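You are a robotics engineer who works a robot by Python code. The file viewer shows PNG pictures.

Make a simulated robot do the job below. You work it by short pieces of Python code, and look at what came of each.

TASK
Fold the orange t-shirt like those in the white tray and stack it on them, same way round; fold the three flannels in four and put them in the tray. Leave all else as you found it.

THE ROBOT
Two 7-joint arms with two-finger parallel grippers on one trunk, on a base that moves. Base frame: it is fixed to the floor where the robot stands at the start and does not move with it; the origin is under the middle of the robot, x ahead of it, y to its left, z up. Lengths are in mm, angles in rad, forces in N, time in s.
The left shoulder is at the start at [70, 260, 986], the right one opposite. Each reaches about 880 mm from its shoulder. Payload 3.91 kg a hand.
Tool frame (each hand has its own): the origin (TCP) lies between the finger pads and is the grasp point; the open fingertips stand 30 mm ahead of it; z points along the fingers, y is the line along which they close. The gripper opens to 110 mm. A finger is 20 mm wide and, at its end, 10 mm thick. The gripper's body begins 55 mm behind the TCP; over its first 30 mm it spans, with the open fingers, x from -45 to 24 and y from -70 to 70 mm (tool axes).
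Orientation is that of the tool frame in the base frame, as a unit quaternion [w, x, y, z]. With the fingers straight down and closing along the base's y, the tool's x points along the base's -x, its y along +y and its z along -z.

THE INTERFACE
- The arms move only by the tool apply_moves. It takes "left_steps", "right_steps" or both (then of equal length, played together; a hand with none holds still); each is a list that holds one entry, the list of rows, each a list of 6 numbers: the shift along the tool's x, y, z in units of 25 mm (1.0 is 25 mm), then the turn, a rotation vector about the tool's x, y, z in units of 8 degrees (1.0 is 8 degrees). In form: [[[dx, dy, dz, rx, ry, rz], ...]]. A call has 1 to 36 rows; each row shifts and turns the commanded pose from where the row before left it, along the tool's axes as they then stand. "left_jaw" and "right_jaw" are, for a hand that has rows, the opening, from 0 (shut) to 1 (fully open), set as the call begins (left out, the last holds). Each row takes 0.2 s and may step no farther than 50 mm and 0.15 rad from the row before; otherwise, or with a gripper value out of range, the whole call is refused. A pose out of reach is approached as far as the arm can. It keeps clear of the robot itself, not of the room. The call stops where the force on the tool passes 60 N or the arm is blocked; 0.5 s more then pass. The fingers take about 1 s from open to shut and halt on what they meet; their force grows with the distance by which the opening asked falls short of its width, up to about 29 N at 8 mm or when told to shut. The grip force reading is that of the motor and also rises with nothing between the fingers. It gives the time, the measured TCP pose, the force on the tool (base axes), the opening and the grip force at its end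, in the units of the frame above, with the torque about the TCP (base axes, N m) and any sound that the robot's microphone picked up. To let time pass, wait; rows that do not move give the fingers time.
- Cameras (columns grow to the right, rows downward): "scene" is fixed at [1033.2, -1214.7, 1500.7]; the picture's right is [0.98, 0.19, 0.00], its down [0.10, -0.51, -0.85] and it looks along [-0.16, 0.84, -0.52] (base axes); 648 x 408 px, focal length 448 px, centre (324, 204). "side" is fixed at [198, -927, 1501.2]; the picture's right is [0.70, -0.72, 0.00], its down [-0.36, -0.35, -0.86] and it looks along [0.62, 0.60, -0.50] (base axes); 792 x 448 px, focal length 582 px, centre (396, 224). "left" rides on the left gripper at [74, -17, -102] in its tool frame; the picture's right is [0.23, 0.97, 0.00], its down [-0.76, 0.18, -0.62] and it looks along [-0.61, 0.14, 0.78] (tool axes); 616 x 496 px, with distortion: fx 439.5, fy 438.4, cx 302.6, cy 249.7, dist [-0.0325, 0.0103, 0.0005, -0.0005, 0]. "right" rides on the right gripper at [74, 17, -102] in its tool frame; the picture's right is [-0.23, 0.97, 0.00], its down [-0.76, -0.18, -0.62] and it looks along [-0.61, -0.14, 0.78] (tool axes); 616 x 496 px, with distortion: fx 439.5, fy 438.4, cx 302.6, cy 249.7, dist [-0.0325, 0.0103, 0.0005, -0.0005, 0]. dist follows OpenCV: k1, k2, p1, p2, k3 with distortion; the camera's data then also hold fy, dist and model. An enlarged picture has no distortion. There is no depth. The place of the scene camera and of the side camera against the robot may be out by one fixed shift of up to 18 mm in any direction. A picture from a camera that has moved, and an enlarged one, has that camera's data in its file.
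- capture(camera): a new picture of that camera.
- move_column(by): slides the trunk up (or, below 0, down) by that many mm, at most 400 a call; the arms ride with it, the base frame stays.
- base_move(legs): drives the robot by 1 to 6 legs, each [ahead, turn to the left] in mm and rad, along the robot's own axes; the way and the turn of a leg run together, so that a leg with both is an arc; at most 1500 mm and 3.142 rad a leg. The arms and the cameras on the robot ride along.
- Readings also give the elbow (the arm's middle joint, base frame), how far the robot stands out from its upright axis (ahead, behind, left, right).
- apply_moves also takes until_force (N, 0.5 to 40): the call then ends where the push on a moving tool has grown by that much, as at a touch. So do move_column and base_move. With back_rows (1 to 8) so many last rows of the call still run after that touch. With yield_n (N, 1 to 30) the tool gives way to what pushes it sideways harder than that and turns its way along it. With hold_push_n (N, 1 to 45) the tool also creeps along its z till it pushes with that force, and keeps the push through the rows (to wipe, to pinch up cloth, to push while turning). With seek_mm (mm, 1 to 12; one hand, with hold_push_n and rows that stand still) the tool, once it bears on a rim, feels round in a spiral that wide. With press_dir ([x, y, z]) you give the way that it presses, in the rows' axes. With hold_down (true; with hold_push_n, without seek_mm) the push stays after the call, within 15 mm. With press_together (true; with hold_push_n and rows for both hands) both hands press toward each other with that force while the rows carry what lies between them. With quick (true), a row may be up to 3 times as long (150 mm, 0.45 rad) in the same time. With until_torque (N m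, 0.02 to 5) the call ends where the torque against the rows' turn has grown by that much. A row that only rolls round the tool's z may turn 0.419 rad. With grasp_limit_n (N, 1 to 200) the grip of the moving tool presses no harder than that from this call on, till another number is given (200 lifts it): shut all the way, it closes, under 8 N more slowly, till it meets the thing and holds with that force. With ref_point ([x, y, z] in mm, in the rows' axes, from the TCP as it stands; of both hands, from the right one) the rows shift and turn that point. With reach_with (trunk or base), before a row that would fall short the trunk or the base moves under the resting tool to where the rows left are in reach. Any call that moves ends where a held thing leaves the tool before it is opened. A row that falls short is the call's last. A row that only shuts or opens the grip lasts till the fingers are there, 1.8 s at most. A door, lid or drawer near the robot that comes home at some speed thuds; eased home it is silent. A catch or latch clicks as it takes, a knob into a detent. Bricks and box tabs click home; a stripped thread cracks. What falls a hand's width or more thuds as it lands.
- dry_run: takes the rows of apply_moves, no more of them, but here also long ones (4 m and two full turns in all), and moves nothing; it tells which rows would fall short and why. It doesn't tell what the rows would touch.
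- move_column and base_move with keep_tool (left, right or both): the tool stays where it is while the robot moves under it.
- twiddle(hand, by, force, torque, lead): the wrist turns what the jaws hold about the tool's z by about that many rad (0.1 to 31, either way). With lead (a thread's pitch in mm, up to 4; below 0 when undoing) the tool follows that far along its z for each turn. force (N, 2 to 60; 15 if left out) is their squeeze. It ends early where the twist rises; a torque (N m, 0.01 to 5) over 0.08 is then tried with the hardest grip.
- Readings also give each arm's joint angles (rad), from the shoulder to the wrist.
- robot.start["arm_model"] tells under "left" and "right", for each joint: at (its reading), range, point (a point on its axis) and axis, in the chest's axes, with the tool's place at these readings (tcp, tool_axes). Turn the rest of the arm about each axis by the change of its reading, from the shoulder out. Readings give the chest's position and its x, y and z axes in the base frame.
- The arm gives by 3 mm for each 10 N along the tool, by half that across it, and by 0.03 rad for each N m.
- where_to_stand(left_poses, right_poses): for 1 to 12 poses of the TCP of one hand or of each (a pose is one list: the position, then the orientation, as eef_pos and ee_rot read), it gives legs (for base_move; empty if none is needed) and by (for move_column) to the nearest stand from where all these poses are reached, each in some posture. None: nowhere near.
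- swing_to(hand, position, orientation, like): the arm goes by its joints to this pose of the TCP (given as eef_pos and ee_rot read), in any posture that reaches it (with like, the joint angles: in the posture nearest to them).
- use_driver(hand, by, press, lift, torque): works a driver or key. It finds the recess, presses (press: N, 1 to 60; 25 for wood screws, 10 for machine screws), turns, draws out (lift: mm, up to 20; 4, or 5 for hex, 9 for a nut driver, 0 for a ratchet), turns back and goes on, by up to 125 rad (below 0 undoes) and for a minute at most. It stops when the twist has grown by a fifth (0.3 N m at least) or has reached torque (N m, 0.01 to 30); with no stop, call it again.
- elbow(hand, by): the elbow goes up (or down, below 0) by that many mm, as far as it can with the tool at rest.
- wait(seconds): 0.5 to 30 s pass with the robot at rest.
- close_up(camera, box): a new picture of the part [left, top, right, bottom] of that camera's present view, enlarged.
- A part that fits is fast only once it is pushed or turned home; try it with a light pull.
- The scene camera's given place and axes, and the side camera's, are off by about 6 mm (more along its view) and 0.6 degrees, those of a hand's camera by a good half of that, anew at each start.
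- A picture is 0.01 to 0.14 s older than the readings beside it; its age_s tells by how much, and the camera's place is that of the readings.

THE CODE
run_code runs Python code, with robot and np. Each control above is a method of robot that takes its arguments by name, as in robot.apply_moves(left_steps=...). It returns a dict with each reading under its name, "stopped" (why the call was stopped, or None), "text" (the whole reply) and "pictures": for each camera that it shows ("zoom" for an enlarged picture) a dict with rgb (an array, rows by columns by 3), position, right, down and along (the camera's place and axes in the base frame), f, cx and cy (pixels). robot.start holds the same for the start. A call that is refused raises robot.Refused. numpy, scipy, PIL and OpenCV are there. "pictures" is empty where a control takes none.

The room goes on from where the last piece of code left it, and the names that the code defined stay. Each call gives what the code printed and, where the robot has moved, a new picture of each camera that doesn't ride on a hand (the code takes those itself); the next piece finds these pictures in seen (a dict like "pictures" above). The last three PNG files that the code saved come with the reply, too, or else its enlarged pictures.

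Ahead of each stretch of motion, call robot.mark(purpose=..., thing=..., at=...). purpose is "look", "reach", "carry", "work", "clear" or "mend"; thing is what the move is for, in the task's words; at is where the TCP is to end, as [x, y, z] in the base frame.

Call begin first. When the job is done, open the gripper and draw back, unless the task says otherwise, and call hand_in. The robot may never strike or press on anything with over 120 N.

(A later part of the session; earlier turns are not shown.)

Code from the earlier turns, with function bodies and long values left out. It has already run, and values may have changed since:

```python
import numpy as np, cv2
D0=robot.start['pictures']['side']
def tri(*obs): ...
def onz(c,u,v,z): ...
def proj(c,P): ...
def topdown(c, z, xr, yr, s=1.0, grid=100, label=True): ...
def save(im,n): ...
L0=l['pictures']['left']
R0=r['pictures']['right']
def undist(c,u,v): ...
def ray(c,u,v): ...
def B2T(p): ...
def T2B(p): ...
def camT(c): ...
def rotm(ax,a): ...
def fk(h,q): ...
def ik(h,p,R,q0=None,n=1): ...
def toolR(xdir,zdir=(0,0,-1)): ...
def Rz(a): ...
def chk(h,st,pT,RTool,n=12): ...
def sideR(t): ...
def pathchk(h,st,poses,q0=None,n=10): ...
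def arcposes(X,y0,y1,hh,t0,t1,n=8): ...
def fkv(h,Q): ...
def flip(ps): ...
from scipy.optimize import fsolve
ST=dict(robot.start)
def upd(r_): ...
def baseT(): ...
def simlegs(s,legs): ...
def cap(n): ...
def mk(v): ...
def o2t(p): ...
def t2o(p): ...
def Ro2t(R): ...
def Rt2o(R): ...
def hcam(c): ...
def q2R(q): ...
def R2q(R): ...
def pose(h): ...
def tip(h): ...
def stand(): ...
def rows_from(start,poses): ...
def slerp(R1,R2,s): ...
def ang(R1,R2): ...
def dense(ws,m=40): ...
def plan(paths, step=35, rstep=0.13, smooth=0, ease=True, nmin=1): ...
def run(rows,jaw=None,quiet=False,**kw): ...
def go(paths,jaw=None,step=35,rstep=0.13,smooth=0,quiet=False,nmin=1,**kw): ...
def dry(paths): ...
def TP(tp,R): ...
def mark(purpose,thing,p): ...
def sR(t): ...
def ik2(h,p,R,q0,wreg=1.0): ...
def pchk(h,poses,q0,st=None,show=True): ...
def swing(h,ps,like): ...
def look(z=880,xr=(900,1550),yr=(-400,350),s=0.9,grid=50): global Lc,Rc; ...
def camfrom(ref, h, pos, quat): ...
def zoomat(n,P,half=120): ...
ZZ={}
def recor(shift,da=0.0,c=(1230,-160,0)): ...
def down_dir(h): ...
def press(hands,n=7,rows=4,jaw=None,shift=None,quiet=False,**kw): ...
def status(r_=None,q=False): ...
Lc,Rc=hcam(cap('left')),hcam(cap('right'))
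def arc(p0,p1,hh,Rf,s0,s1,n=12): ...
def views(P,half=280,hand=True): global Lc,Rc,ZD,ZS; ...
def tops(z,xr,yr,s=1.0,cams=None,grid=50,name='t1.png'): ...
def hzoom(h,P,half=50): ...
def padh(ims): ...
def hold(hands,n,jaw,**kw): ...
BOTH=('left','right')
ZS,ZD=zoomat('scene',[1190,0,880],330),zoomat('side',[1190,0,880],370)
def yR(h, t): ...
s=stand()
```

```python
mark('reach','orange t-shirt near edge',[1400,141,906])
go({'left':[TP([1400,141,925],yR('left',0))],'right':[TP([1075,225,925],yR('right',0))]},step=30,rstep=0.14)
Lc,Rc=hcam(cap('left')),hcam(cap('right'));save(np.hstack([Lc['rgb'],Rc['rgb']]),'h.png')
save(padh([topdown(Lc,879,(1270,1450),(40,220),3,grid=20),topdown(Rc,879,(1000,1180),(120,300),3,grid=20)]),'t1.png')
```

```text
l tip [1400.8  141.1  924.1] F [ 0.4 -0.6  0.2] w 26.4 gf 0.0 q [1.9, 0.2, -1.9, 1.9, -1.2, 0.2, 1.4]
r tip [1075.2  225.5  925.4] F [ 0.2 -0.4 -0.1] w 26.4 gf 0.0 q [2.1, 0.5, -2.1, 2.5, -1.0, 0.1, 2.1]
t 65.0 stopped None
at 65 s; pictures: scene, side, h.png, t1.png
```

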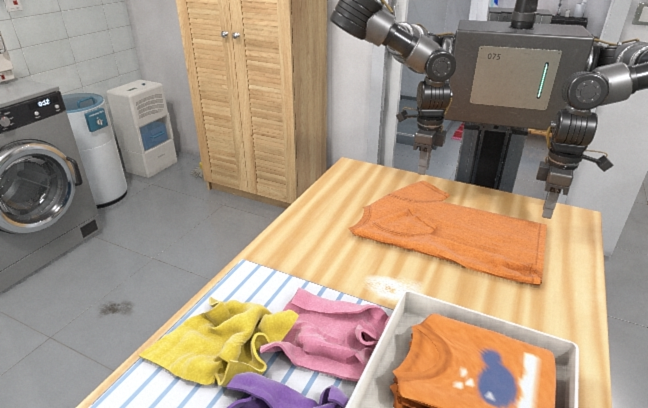

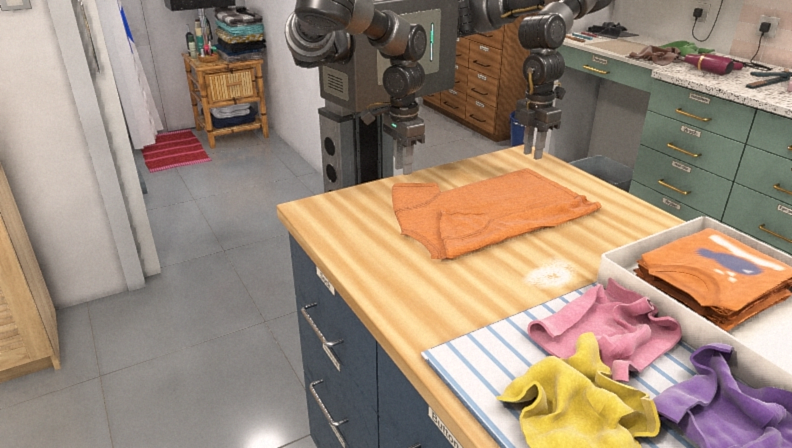

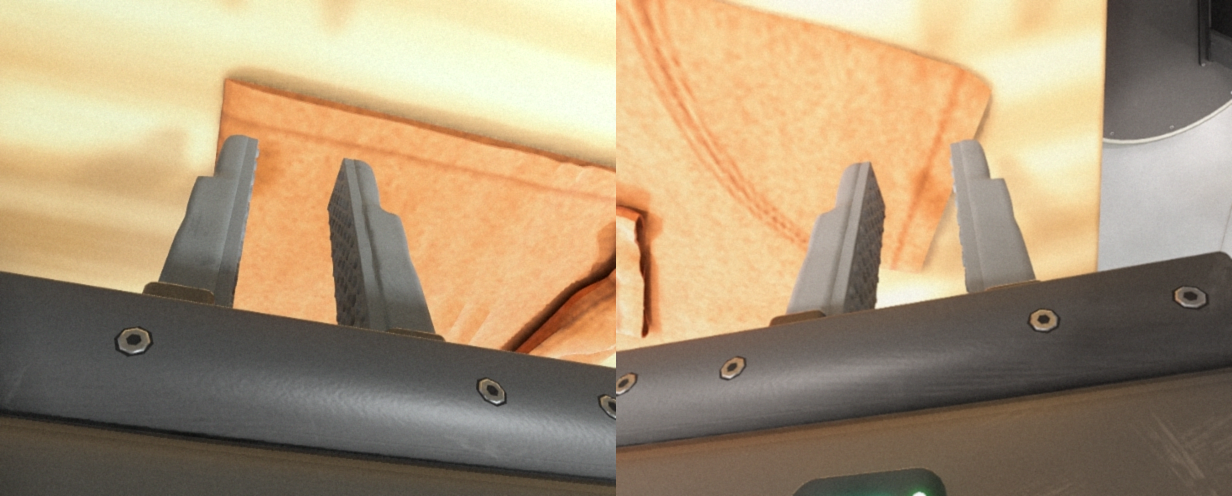

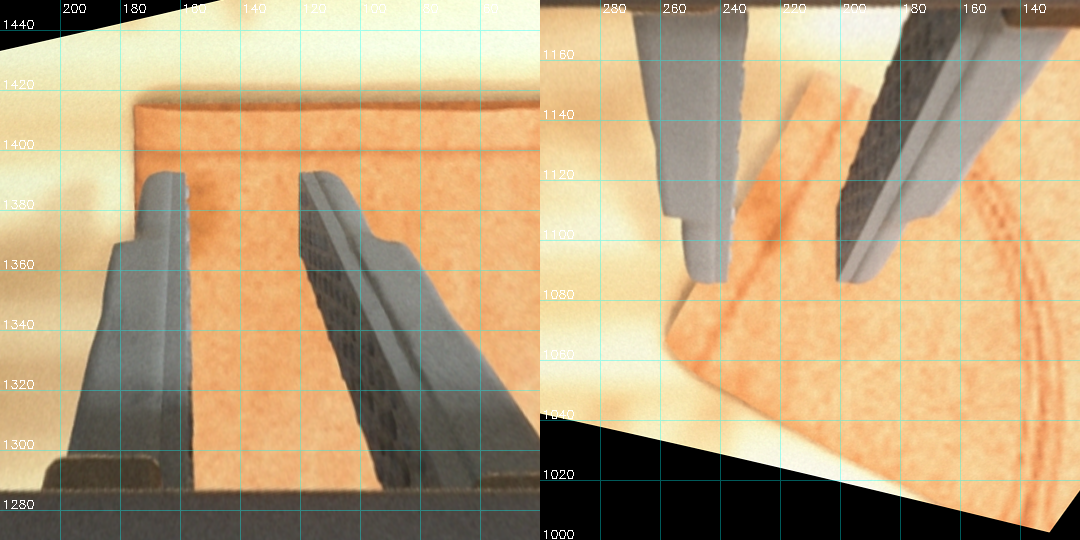

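```python
go({'left':[TP([1401,158,881],yR('left',0))],'right':[TP([1070,237,881],yR('right',0))]},step=16,quiet=True)
mark('work','orange t-shirt near side',[1401,147,906])
press(BOTH,7,rows=4)
press(BOTH,7,rows=2,jaw=14,shift={'left':[0,-6,0],'right':[0,-6,0]},quiet=True)
press(BOTH,7,rows=4,jaw=0,shift={'left':[0,-5,0],'right':[0,-5,0]})
Lc,Rc=hcam(cap('left')),hcam(cap('right'));save(np.hstack([Lc['rgb'],Rc['rgb']]),'h.png')
```

```text
l tip [1400.5  157.8  876.2] F [0.4 0.4 5.7] w 26.4 gf 0.1 q [1.8, 0.3, -1.9, 1.9, -1.2, 0.1, 1.5]
r tip [1070.3  236.5  876.2] F [-0.4 -1.3  9.6] w 26.4 gf 0.5 q [1.9, 0.4, -2.1, 2.5, -1.1, -0.1, 2.1]
t 67.0 stopped None | left_mean force: [0.3, -0.12, 2.26] / right_mean force: [0.11, -0.33, 1.73]
l tip [1399.7  148.5  876.4] F [-0.5  1.   5.9] w 5.3 gf 5.9 q [1.8, 0.2, -2.0, 1.9, -1.2, 0.1, 1.4]
r tip [1070.6  227.1  876.1] F [-0.4  2.8 10.8] w 2.6 gf 3.7 q [1.9, 0.5, -2.1, 2.5, -1.1, -0.1, 2.0]
t 69.1 stopped None
at 69 s; pictures: scene, side, h.png
```

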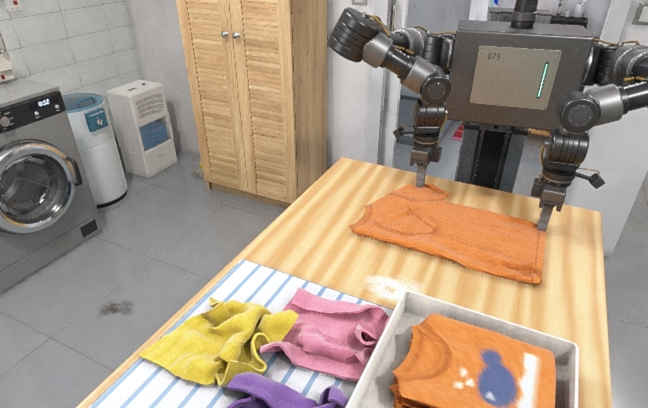

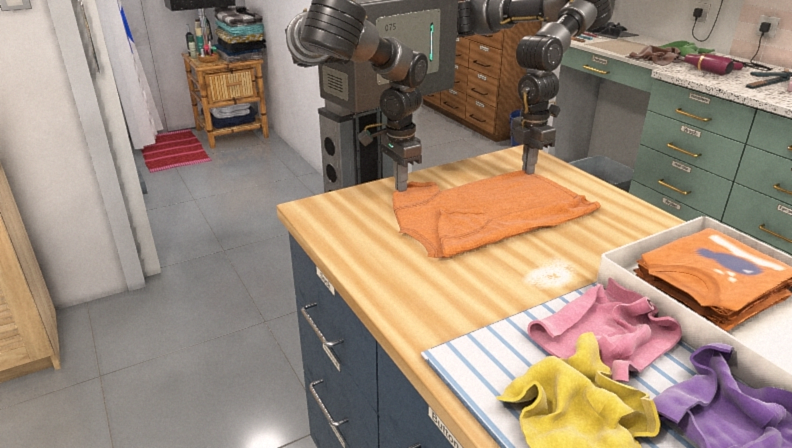

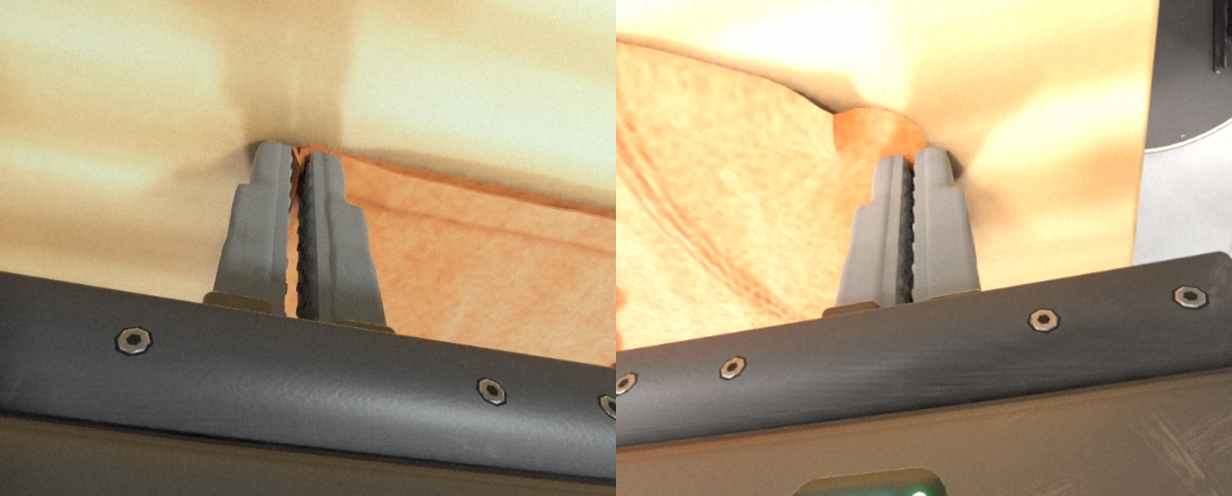

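```python
mark('work','orange t-shirt near side',[1074,-40,925])
go({'left':[TP([1400,139,893],yR('left',0)),TP([1400,118,905],yR('left',-4))],
    'right':[TP([1070,208,915],yR('right',0)),TP([1071,150,955],yR('right',-3))]},jaw=0,step=18,smooth=14)
views([1220,90,900],270)
```

```text
l tip [1400.7  116.5  901.1] F [-0.2 -0.3 -0.1] w 5.3 gf 5.6 q [1.8, 0.2, -2.0, 1.7, -1.2, 0.3, 1.3]
r tip [1070.8  148.5  952.7] F [ 0.1  0.1 -0.2] w 2.3 gf 3.3 q [2.1, 0.5, -2.1, 2.2, -1.1, 0.3, 1.7]
t 71.1 stopped None
at 71 s; pictures: scene, side, z.png, h.png
```

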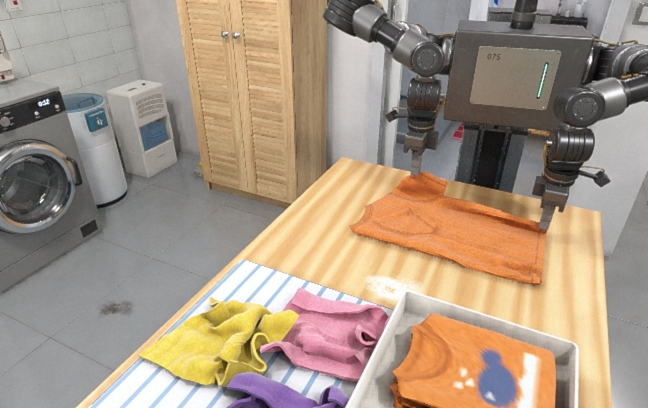

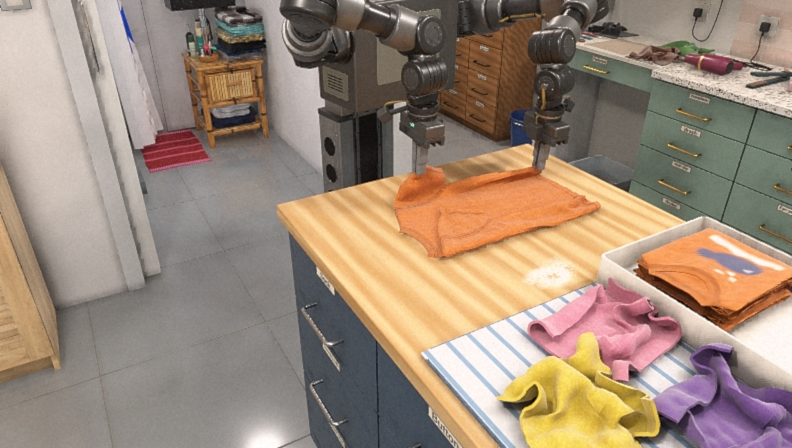

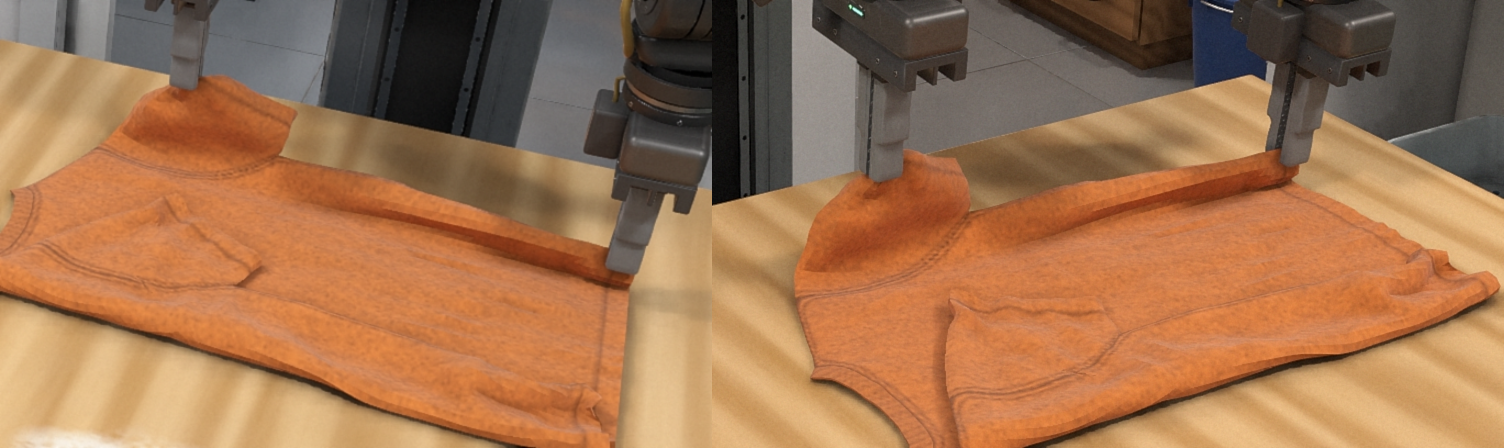

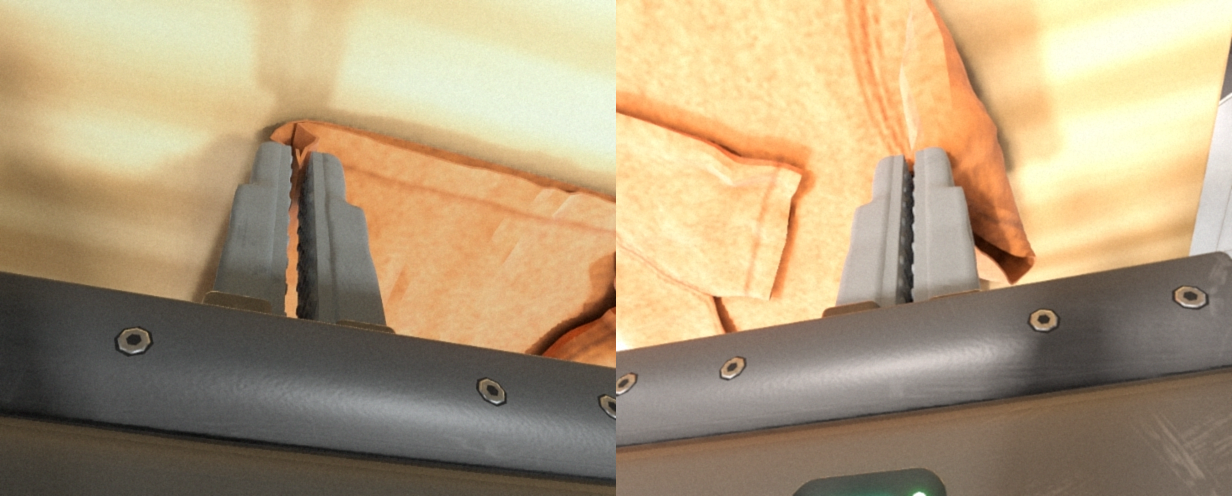

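```python
go({'left':[TP([1400,98,906],yR('left',-9)),TP([1400,78,904],yR('left',-15)),TP([1400,64,897],yR('left',-19))],
    'right':[TP([1072,80,964],yR('right',-7)),TP([1074,15,940],yR('right',-13)),TP([1075,-20,908],yR('right',-16))]},step=18,smooth=14)
views([1200,0,900],270)
tops(885,(930,1450),(-150,200),1.2,cams=[ZS,Lc,Rc],grid=25)
```

```text
l tip [1400.1   63.8  897.6] F [-0.5 -0.7 -0.2] w 5.3 gf 5.9 q [1.8, -0.1, -2.3, 0.9, -1.3, 0.9, 0.8]
r tip [1075.6  -20.   906.9] F [0.4 0.3 0.1] w 2.3 gf 3.2 q [1.9, 0.2, -2.4, 1.1, -1.2, 0.9, 1.0]
t 74.4 stopped None
at 74 s; pictures: scene, side, z.png, h.png, t1.png
```

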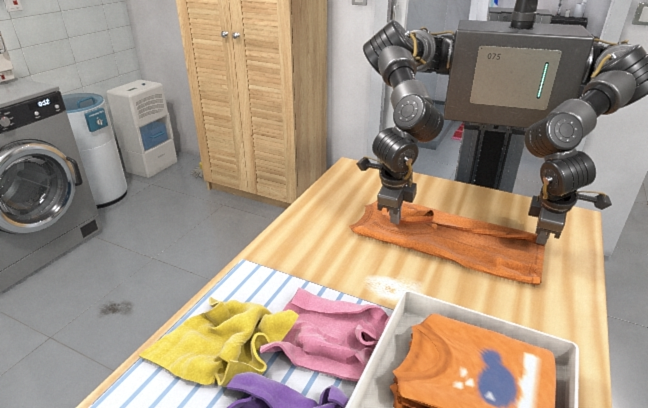

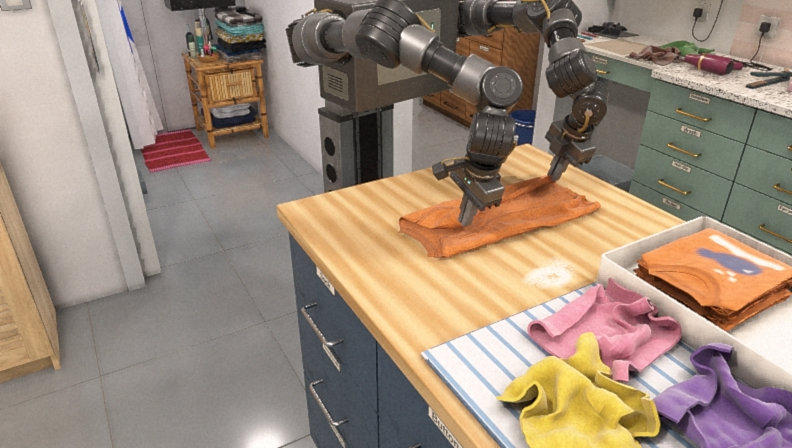

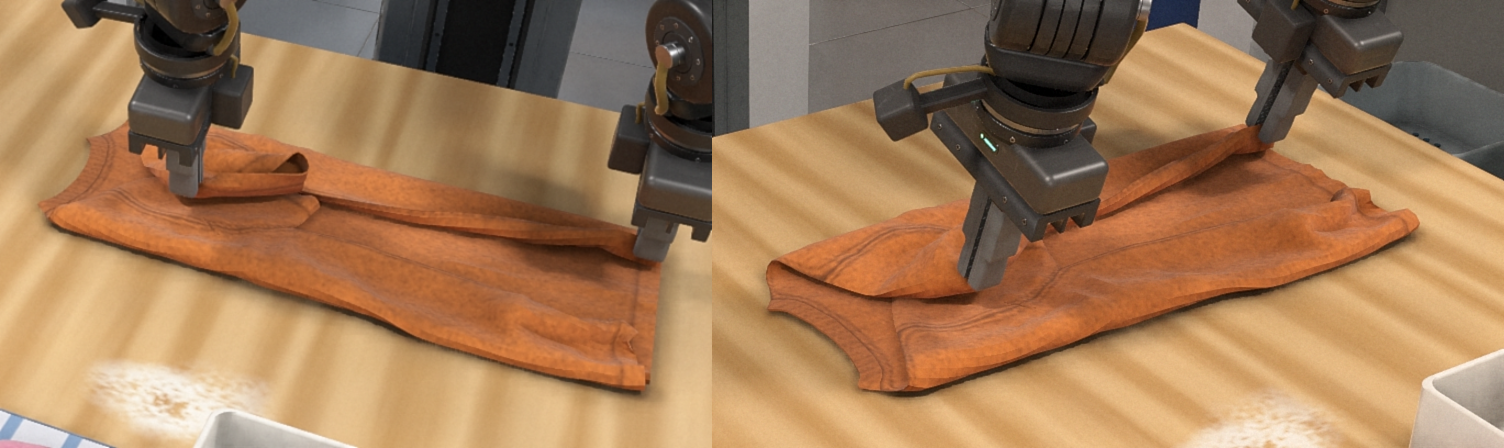

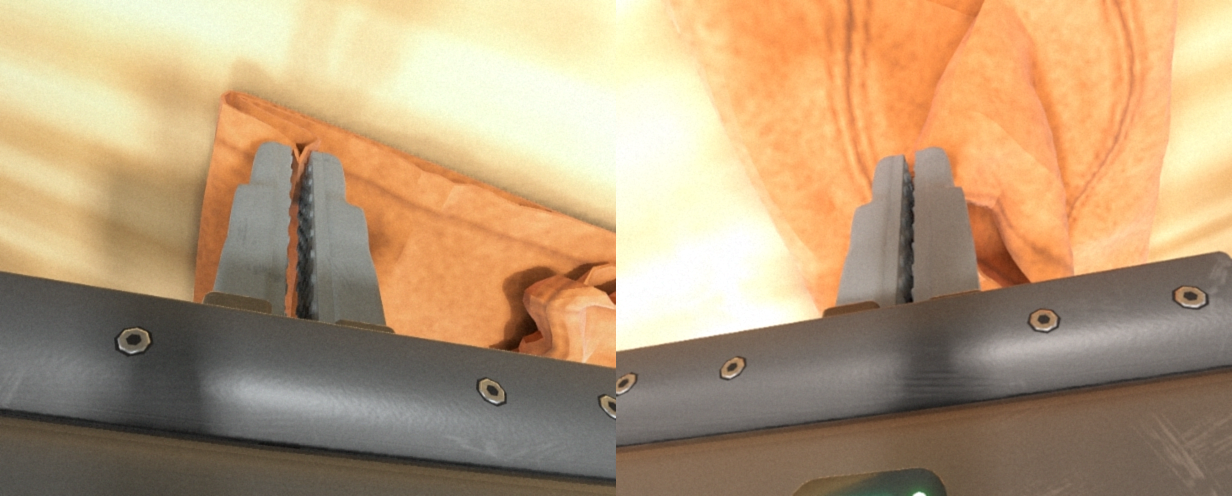

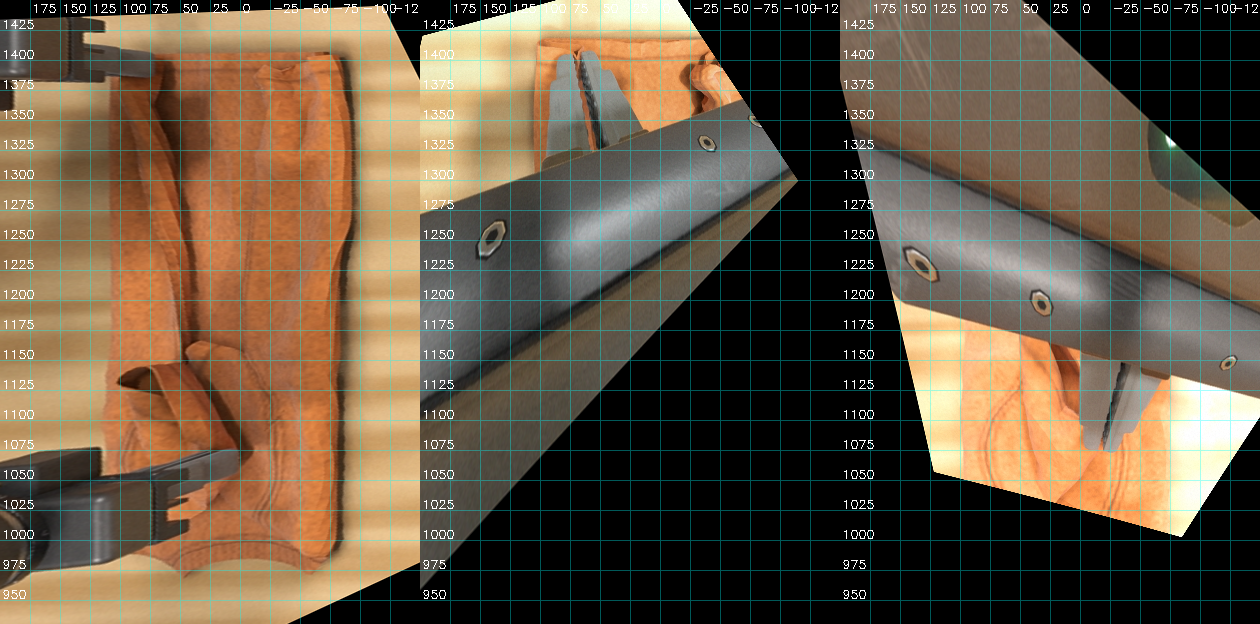

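```python
go({'left':[TP([1400,48,889],yR('left',-19))],'right':[TP([1075,-38,893],yR('right',-16))]},step=10,quiet=True)
mark('clear','orange t-shirt',[1400,10,990])
hold(BOTH,2,22,quiet=True)
go({'left':[TP([1400,30,888],yR('left',-13)),TP([1400,10,890],yR('left',-7)),TP([1395,5,965],yR('left',0))],
    'right':[TP([1075,-55,891],yR('right',-11)),TP([1075,-75,893],yR('right',-5)),TP([1070,-50,975],yR('right',0))]},step=20,smooth=8)
views([1200,0,900],270)
tops(885,(930,1450),(-150,200),1.2,cams=[ZS,Lc,Rc],grid=25)
```

```text
l tip [1394.2    5.3  964.7] F [ 0.1 -0.6 -0.3] w 22.1 gf 0.1 q [1.9, -0.0, -2.1, 1.1, -1.2, 0.6, 1.0]
r tip [1069.5  -49.6  974.8] F [ 0.4  0.1 -0.2] w 22.4 gf 0.0 q [2.0, 0.4, -2.2, 1.3, -1.2, 0.5, 1.1]
t 82.7 stopped None
at 83 s; pictures: scene, side, z.png, h.png, t1.png
```

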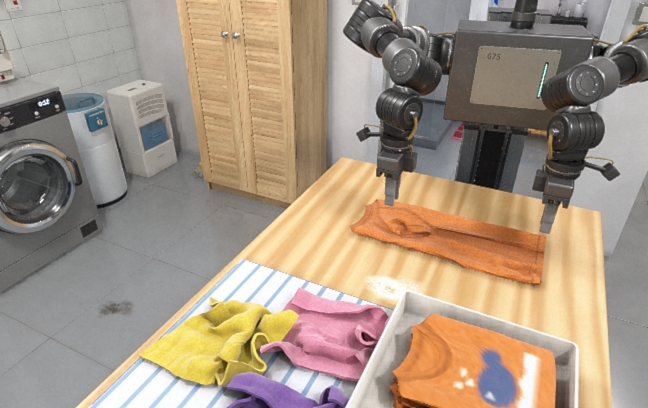

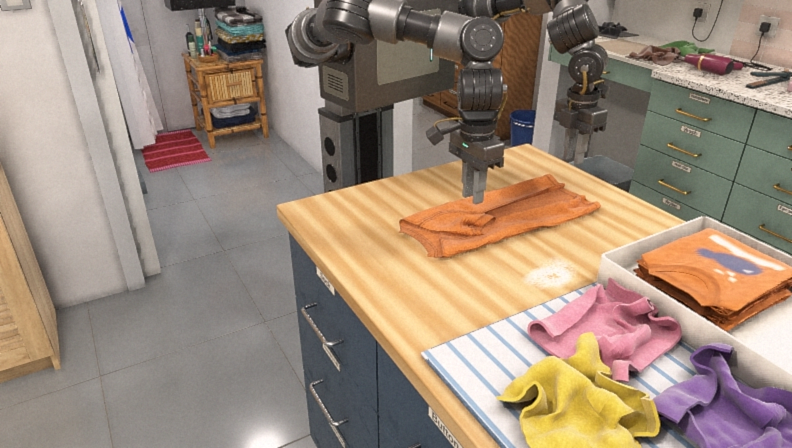

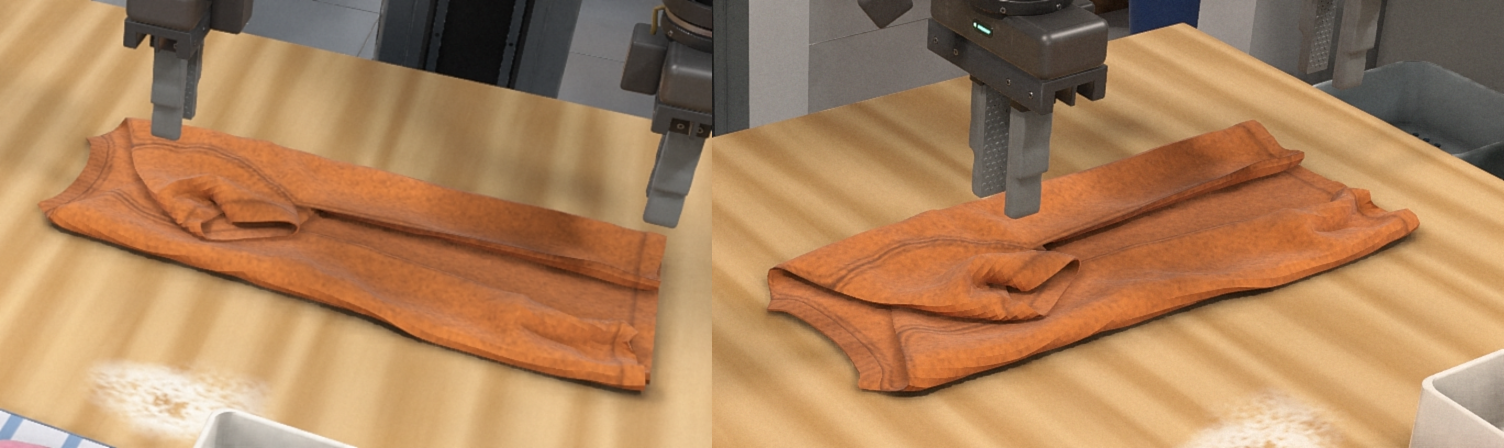

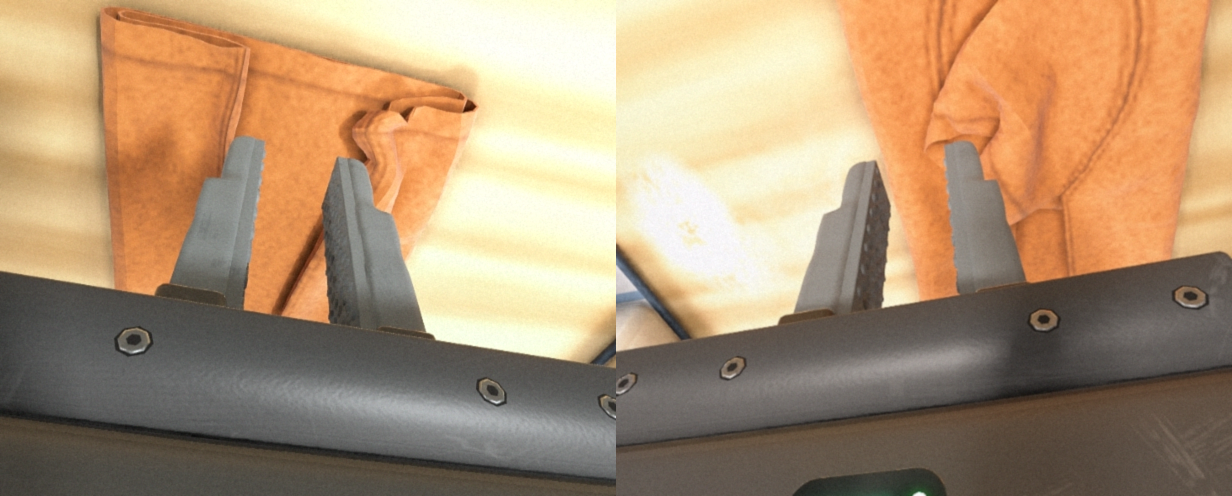

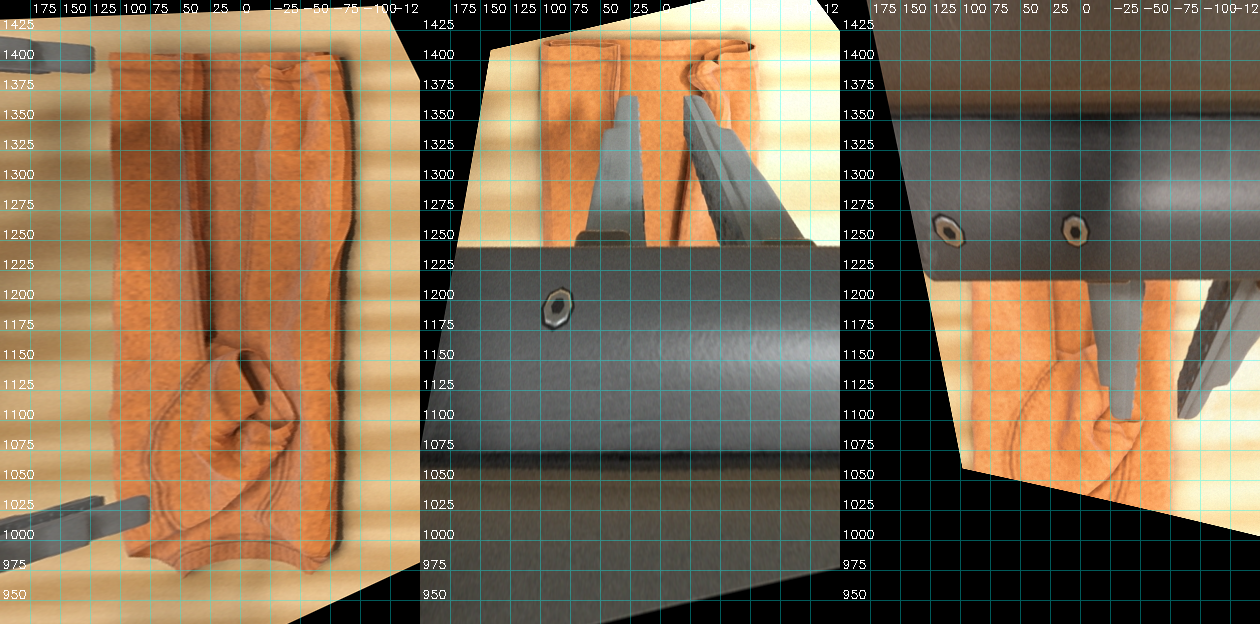

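```python
dry({'right':[TP([1032,9,930],yR('right',0)),TP([1032,9,877],yR('right',0)),TP([832,0,877],yR('right',0)),TP([832,0,1000],yR('right',0))]})
mark('reach','orange t-shirt shoulders',[1032,9,912])
go({'right':[TP([1034,5,925],yR('right',0)),TP([1032,9,886],yR('right',0))]},jaw=110,step=22,smooth=10,quiet=True)
mark('work','orange t-shirt',[835,2,908])
press(['right'],4,rows=4)
press(['right'],4,rows=6,shift={'right':[-70,-2,0]})
views([1150,0,900],290)
```

```text
every row is in reach
l tip [1394.5    5.3  964.6] F [ 0.4 -0.5 -0.3] w 22.1 gf 0.0 q [1.9, -0.0, -2.1, 1.1, -1.2, 0.6, 1.0]
r tip [1031.8    8.7  880.9] F [0.2 0.3 0.3] w 109.9 gf 0.0 q [1.9, 0.5, -2.1, 1.6, -1.1, 0.2, 1.2]
t 85.8 stopped None | left_mean force: [0.05, -0.59, -0.27] / right_mean force: [0.27, -0.12, 0.28]
l tip [1394.3    5.7  964.7] F [ 0.  -0.5  0. ] w 22.1 gf 0.0 q [1.9, -0.0, -2.1, 1.1, -1.2, 0.6, 1.0]
r tip [962.    7.2 878.9] F [ 1.4 -0.1  2.6] w 109.9 gf 0.0 q [1.9, 0.7, -2.2, 1.6, -1.2, 0.2, 1.1]
t 87.4 stopped None
at 88 s; pictures: scene, side, z.png, h.png
```

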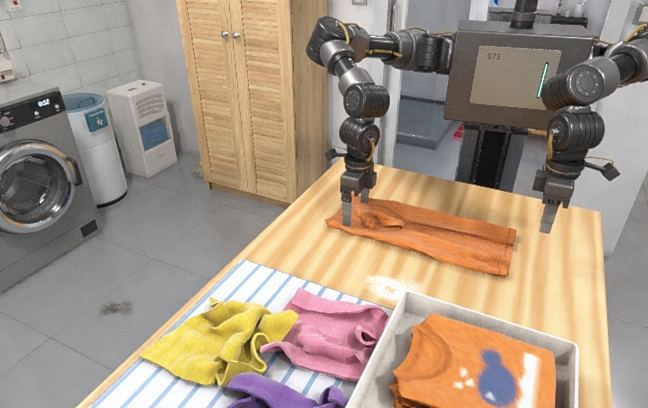

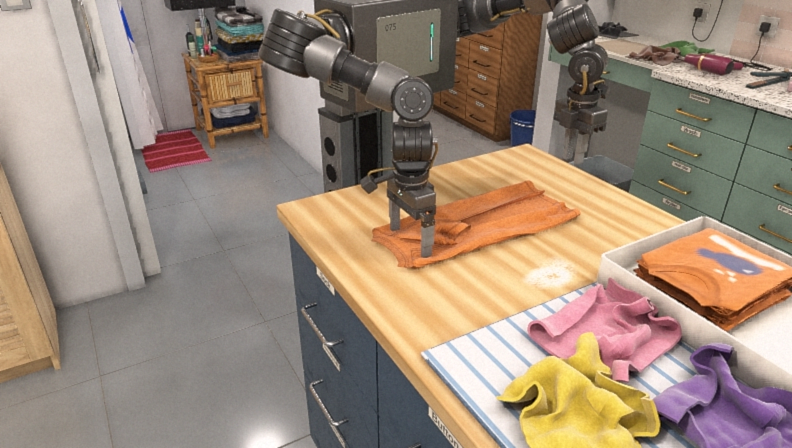

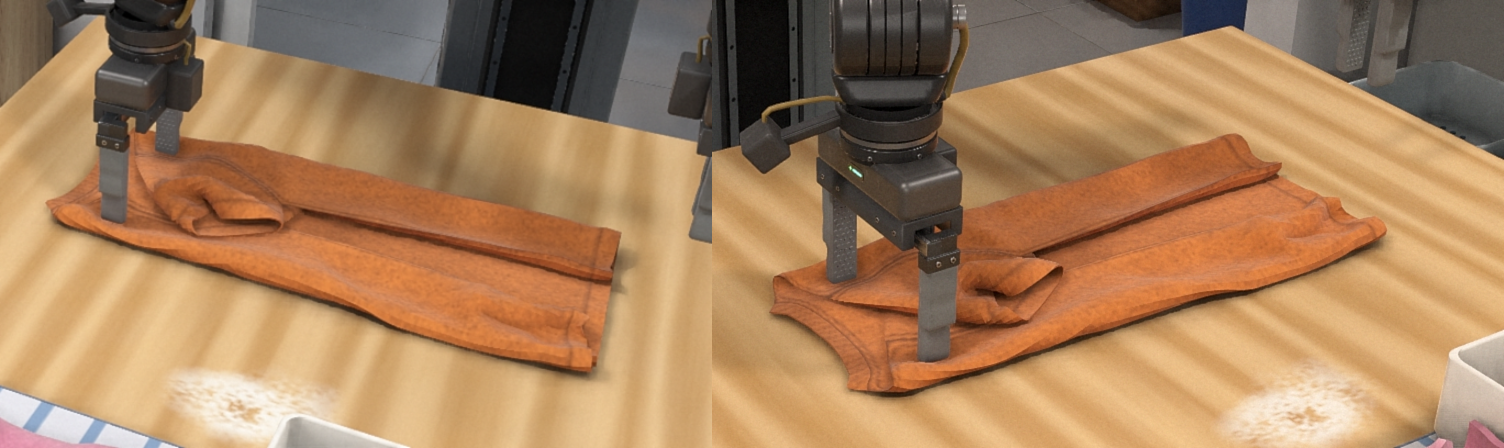

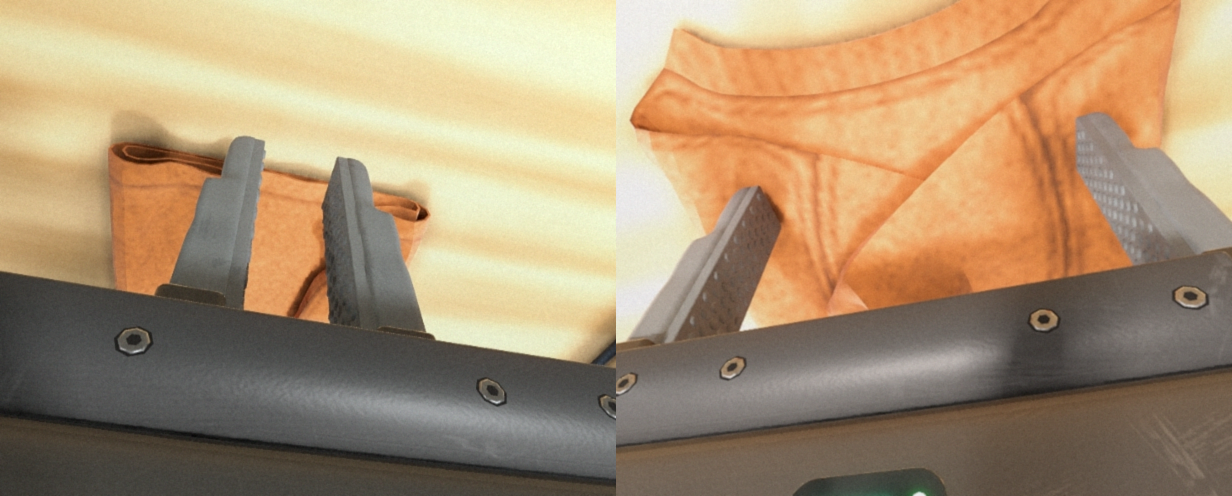

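```python
press(['right'],4,rows=9,shift={'right':[-128,-6,0]})
mark('clear','orange t-shirt',[850,20,1080])
go({'right':[TP([836,3,920],yR('right',0)),TP([850,20,1060],yR('right',0))],'left':[TP([1390,8,985],yR('left',0)),TP([1330,70,1060],yR('left',0))]},step=35,smooth=10)
views([1000,0,900],290)
tops(883,(730,1280),(-150,200),1.2,cams=[ZS,Lc,Rc],grid=25)
```

```text
l tip [1394.5    5.7  964.8] F [ 0.1 -0.6  0.1] w 22.1 gf 0.0 q [1.9, -0.0, -2.1, 1.1, -1.2, 0.6, 1.0]
r tip [834.    2.  878.7] F [1.6 0.2 3.4] w 109.9 gf 0.1 q [1.9, 0.9, -2.3, 1.5, -1.2, 0.3, 0.7]
t 89.8 stopped None
l tip [1331.3   69.  1060.2] F [-0.1 -0.2 -0.3] w 22.1 gf 0.1 q [2.2, -0.0, -2.0, 1.4, -1.2, 0.7, 1.2]
r tip [ 850.6   20.7 1058.9] F [ 0.   0.  -0.3] w 109.9 gf 0.1 q [2.4, 0.8, -2.4, 1.6, -1.4, 0.5, 0.8]
t 91.7 stopped None
at 92 s; pictures: scene, side, z.png, h.png, t1.png
```

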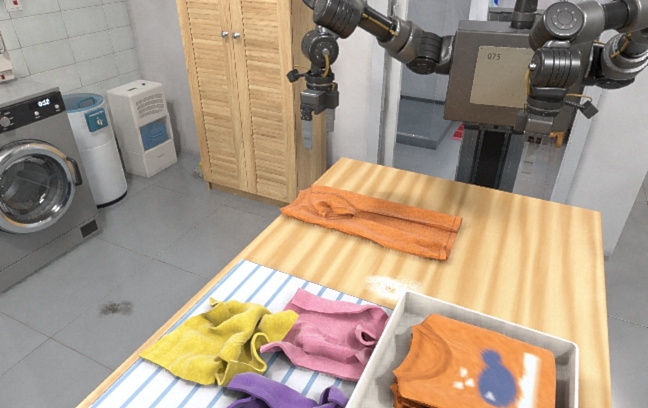

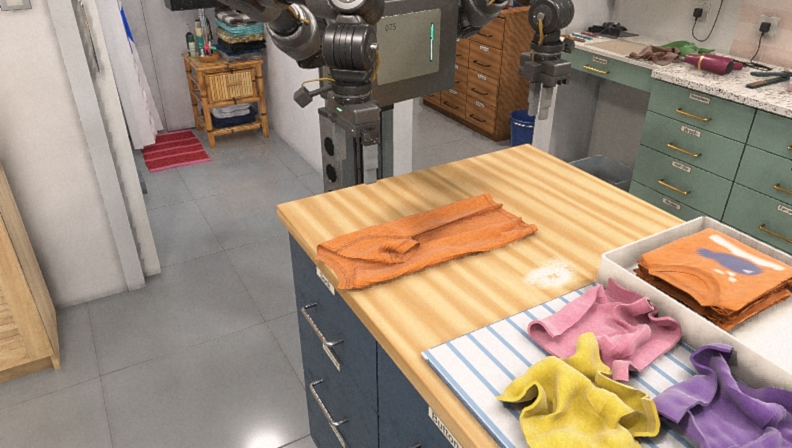

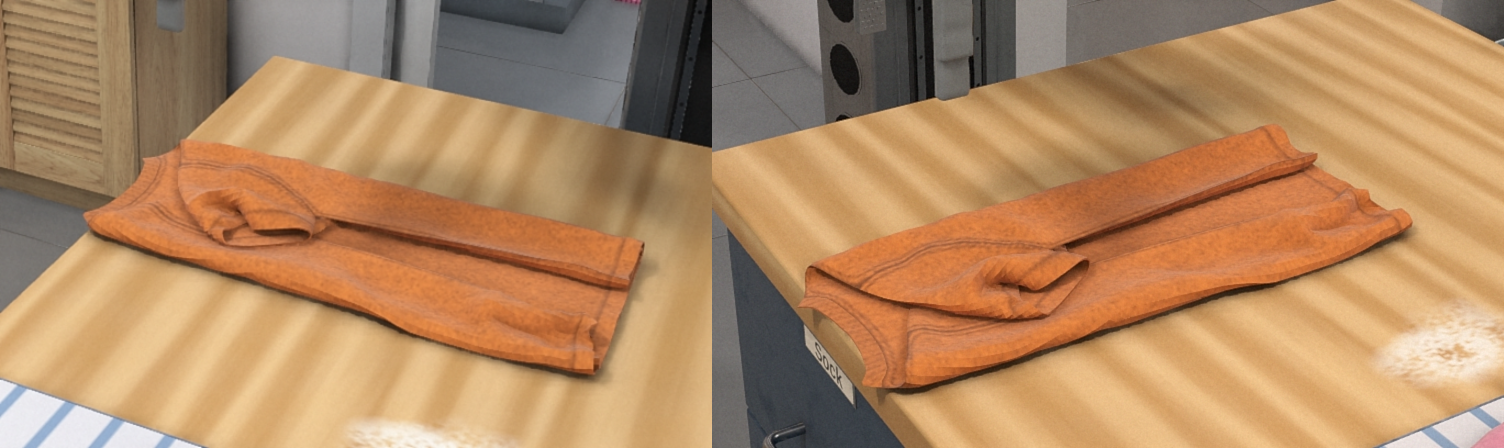

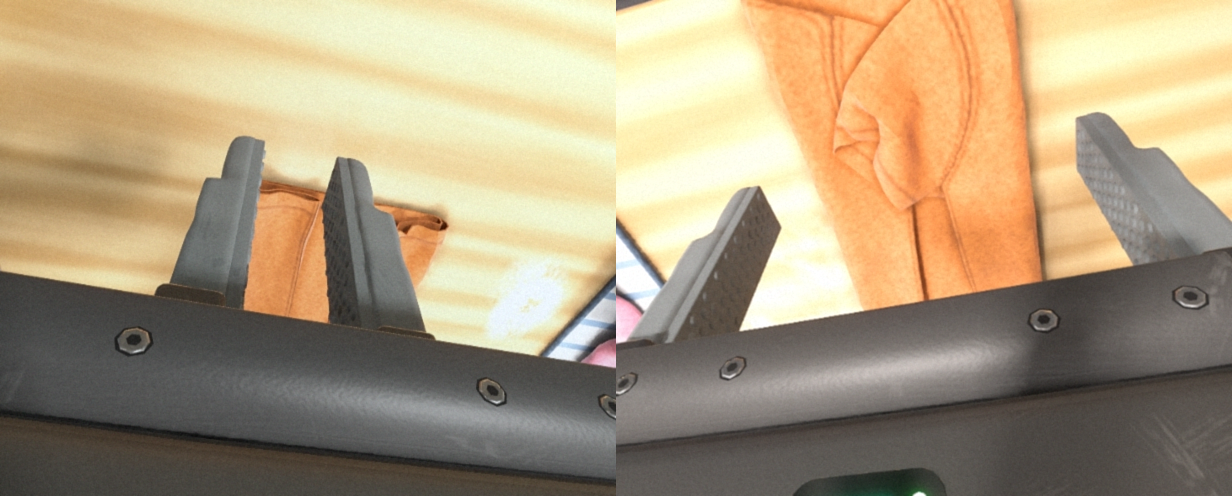

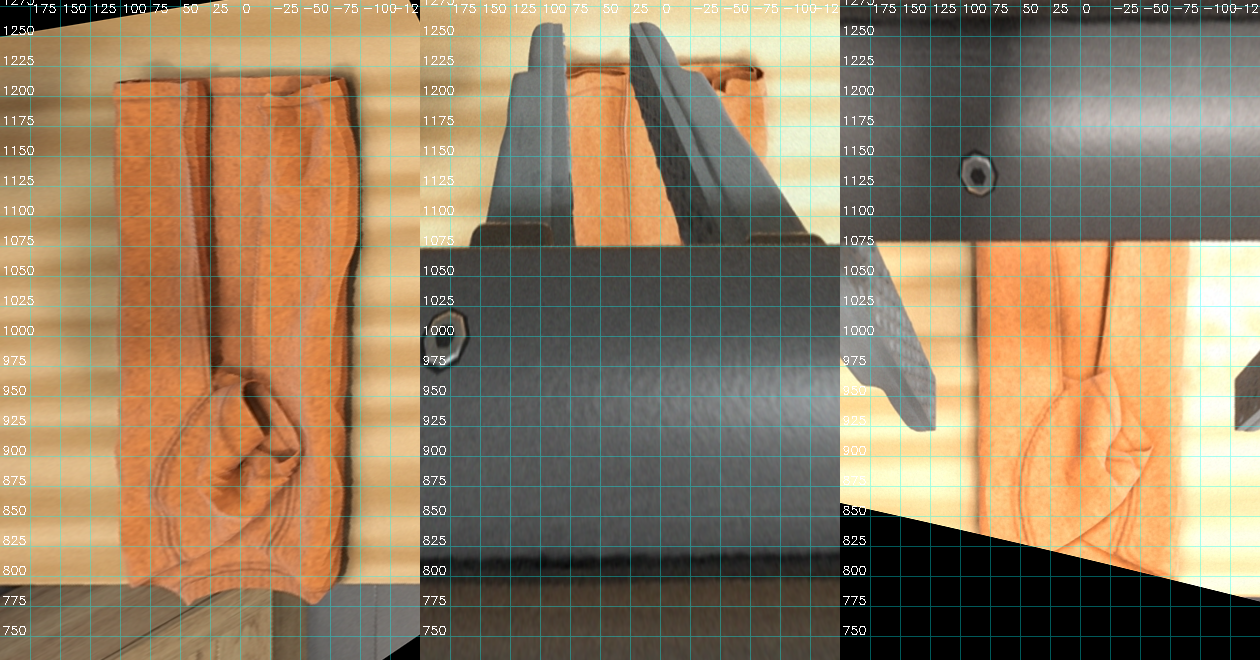

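```python
Rold=camfrom(Rc,'right',[838.1,-68.9,1217.1],[0.0,0.743,0.67,0.0])
R0T=camT(R0);R0T['position']=R0T['position']+[0,0,14]
L0T=camT(L0);L0T['position']=L0T['position']+[0,0,14]
for z_ in (14,214,264,314,364):
    print(z_,'old:',[onz(Rold,*uv,z_)[:2].round().astype(int).tolist() for uv in [(146,183),(205,175),(262,178),(272,200),(175,315),(290,305)]],' start:',[onz(R0T,*uv,z_)[:2].round().astype(int).tolist() for uv in [(297,0),(290,40),(250,65),(30,60),(0,40)]])
print('basket foot',[onz(Rold,*uv,14)[:2].round().tolist() for uv in [(192,153),(255,155)]])
# handles
print(tri((L0T,163,200),(camT(D0),301,309)),tri((L0T,257,228),(camT(D0),332,342)))
print(tri((L0T,163,200),(camT(D0),332,342)),tri((L0T,257,228),(camT(D0),301,309)))
print([onz(L0T,*uv,14)[:2].round().tolist() for uv in [(317,132),(160,53)]],[onz(R0T,*uv,14)[:2].round().tolist() for uv in [(190,85),(380,93)]])
print(tri((L0T,216,85),(R0T,515,98)),tri((L0T,273,112),(R0T,452,96)),tri((L0T,216,85),(R0T,452,96)),tri((L0T,273,112),(R0T,518,99)))
```

```text
14 old: [[241, -502], [451, -486], [642, -512], [666, -602], [174, -1159], [681, -1132]]  start: [[632, -338], [719, -352], [781, -450], [787, -999], [742, -1057]]
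214 old: [[331, -393], [509, -380], [671, -402], [691, -478], [274, -951], [705, -928]]  start: [[602, -337], [673, -349], [725, -430], [730, -882], [693, -930]]
264 old: [[354, -366], [523, -353], [679, -374], [698, -447], [299, -899], [711, -877]]  start: [[594, -337], [662, -348], [711, -425], [715, -853], [680, -898]]
314 old: [[376, -339], [538, -327], [686, -347], [704, -416], [324, -847], [716, -826]]  start: [[587, -337], [651, -347], [697, -419], [701, -824], [668, -866]]
364 old: [[399, -312], [553, -300], [693, -319], [711, -385], [349, -795], [722, -775]]  start: [[579, -336], [639, -346], [683, -414], [687, -794], [655, -834]]
basket foot [[425.0, -403.0], [630.0, -425.0]]
(array([719.16614604,  11.96544337, 794.29184323]), [6.9, 6.9]) (array([859.18178639, 182.10859613, 537.86704828]), [11.4, 11.4])
(array([781.88070629,   7.92553649, 694.95039453]), [1.2, 1.2]) (array([771.28051646, 152.14591504, 684.03464312]), [0.1, 0.1])
[[835.0, 317.0], [840.0, -157.0]] [[837.0, -606.0], [838.0, -116.0]]
(array([680.97907957,  11.25214676, 468.15779156]), [3.6, 3.6]) (array([ 988.6812144 ,  228.05369165, -411.06146638]), [11.0, 11.0]) (array([776.39007555,   7.06288984, 200.79575125]), [1.4, 1.4]) (array([772.7192505 , 152.74447725, 203.17235587]), [0.8, 0.8])
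at 92 s; pictures: none, as the robot has not moved
```

```python
def sT():
    s=stand();return np.array([s[0],s[1],np.radians(s[2])])
s0=sT();goal=np.array([395,5,0.])
def mk(v,R1=170,Rf=90,h=np.radians(58)):
    L1,L2=v;a1=-s0[2];return [[-R1*a1,a1],[-L1,0],[-300*h,h],[-L2,0],[Rf*h,-h],[60,0]]
v=fsolve(lambda v:simlegs(s0,mk(v))[-1,:2]-goal[:2],[100,700]);legs=mk(v);tr=simlegs(s0,legs)
print(np.round(legs,2).tolist(),tr[-1])
for n,p in dict(corner=(790,300),handle=(768,155),basket=(376,-339),basket2=(540,-327),wardrobe=(176,1047)).items(): print(n,np.hypot(tr[:,0]-p[0],tr[:,1]-p[1]).min().round())
print(tr[:,1].max(),tr[:,0].min(),ST['stands out'])
```

```text
[[-240.54, 1.41], [-135.68, 0.0], [-303.69, 1.01], [-762.98, 0.0], [91.11, -1.01], [60.0, 0.0]] [ 3.95000000e+02  5.00000000e+00 -5.34294831e-16]
corner 272.0
handle 330.0
basket 324.0
basket2 362.0
wardrobe 651.0
750.762972599189 258.6743677960302 [610.0, 280.0, 320.0, 600.0]
at 92 s; pictures: none, as the robot has not moved
```

```python
best=None
for R1 in (150,200,250):
  for R2 in (150,300,400):
    for hd in (45,52,60,70,80):
      for Rf in (0,40,80):
        h=np.radians(hd)
        def mk(v):
            L1,L2=v;a1=-s0[2];return [[-R1*a1,a1],[-L1,0],[-R2*h,h],[-L2,0],[Rf*h,-h],[50,0]]
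        v=fsolve(lambda v:simlegs(s0,mk(v))[-1,:2]-goal[:2],[100,700]);lg=mk(v);tr=simlegs(s0,lg)
        if min(v)<0: continue
        cl=min(np.hypot(tr[:,0]-p[0],tr[:,1]-p[1]).min() for p in [(790,300),(768,155),(376,-339),(540,-327)])
        cost=sum(abs(a)+250*abs(b) for a,b in lg)
        if cl>335 and (best is None or cost<best[0]): best=(cost,cl,lg,(R1,R2,hd,Rf),tr[:,1].max())
print(best)
```

```text
(np.float64(2540.753193425596), np.float64(344.00000000000006), [[np.float64(-212.24189121792676), np.float64(1.4149459414528451)], [np.float64(-263.67775497165536), 0], [np.float64(-558.5053606381854), np.float64(1.3962634015954636)], [np.float64(-404.46000043688554), 0], [np.float64(0.0), np.float64(-1.3962634015954636)], [50, 0]], (150, 400, 80, 0), np.float64(733.8668134939047))
at 92 s; pictures: none, as the robot has not moved
```

```python
mark('reach','orange t-shirt hem',[1190,0,980])
r_=upd(robot.base_move(legs=[[float(a),float(b)] for a,b in best[2]]));status(r_);print(stand())
def fingerviews(half=130):
    global ZZ
    ZZ={};rows=[]
    for n in('scene','side'):
        row=[]
        for h in('left','right'):
            try: z=zoomat(n,tip(h),half)
            except Exception as e: print(n,h,e);continue
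            ZZ[n,h]=z;im=z['rgb'].copy();p,R=pose(h);w=ST[h+'_gripper_width']/2+5
            for s in(1,-1):
                u,v=proj(z,p+30*R[:,2]+s*w*R[:,1]);cv2.circle(im,(int(u),int(v)),3,(255,0,0),-1);print(n,h,s,np.round([u,v]))
            row.append(im)
        save(padh(row),n+'.png')
fingerviews()
```

```text
l tip [1009.1   47.8 1057.5] F [ 0.4  0.1 -0.3] w 22.1 gf 0.1 q [2.2, -0.0, -2.0, 1.4, -1.2, 0.7, 1.2]
r tip [1026.6 -434.8 1055.5] F [0.6 0.3 0. ] w 109.9 gf 0.0 q [2.4, 0.8, -2.4, 1.6, -1.4, 0.5, 0.8]
t 107.2 stopped None | cut short: leg 3
(np.float64(465.61913485974947), np.float64(-26.709078062985164), np.float64(5.159717482776004), np.float64(1180.5))
scene left 1 [360. 214.]
scene left -1 [285. 196.]
scene right 1 [202. 158.]
scene right -1 [454. 256.]
side left 1 [436. 214.]
side left -1 [350. 230.]
side right 1 [245. 274.]
side right -1 [537. 176.]
at 107 s; pictures: scene, side, scene.png, side.png
```

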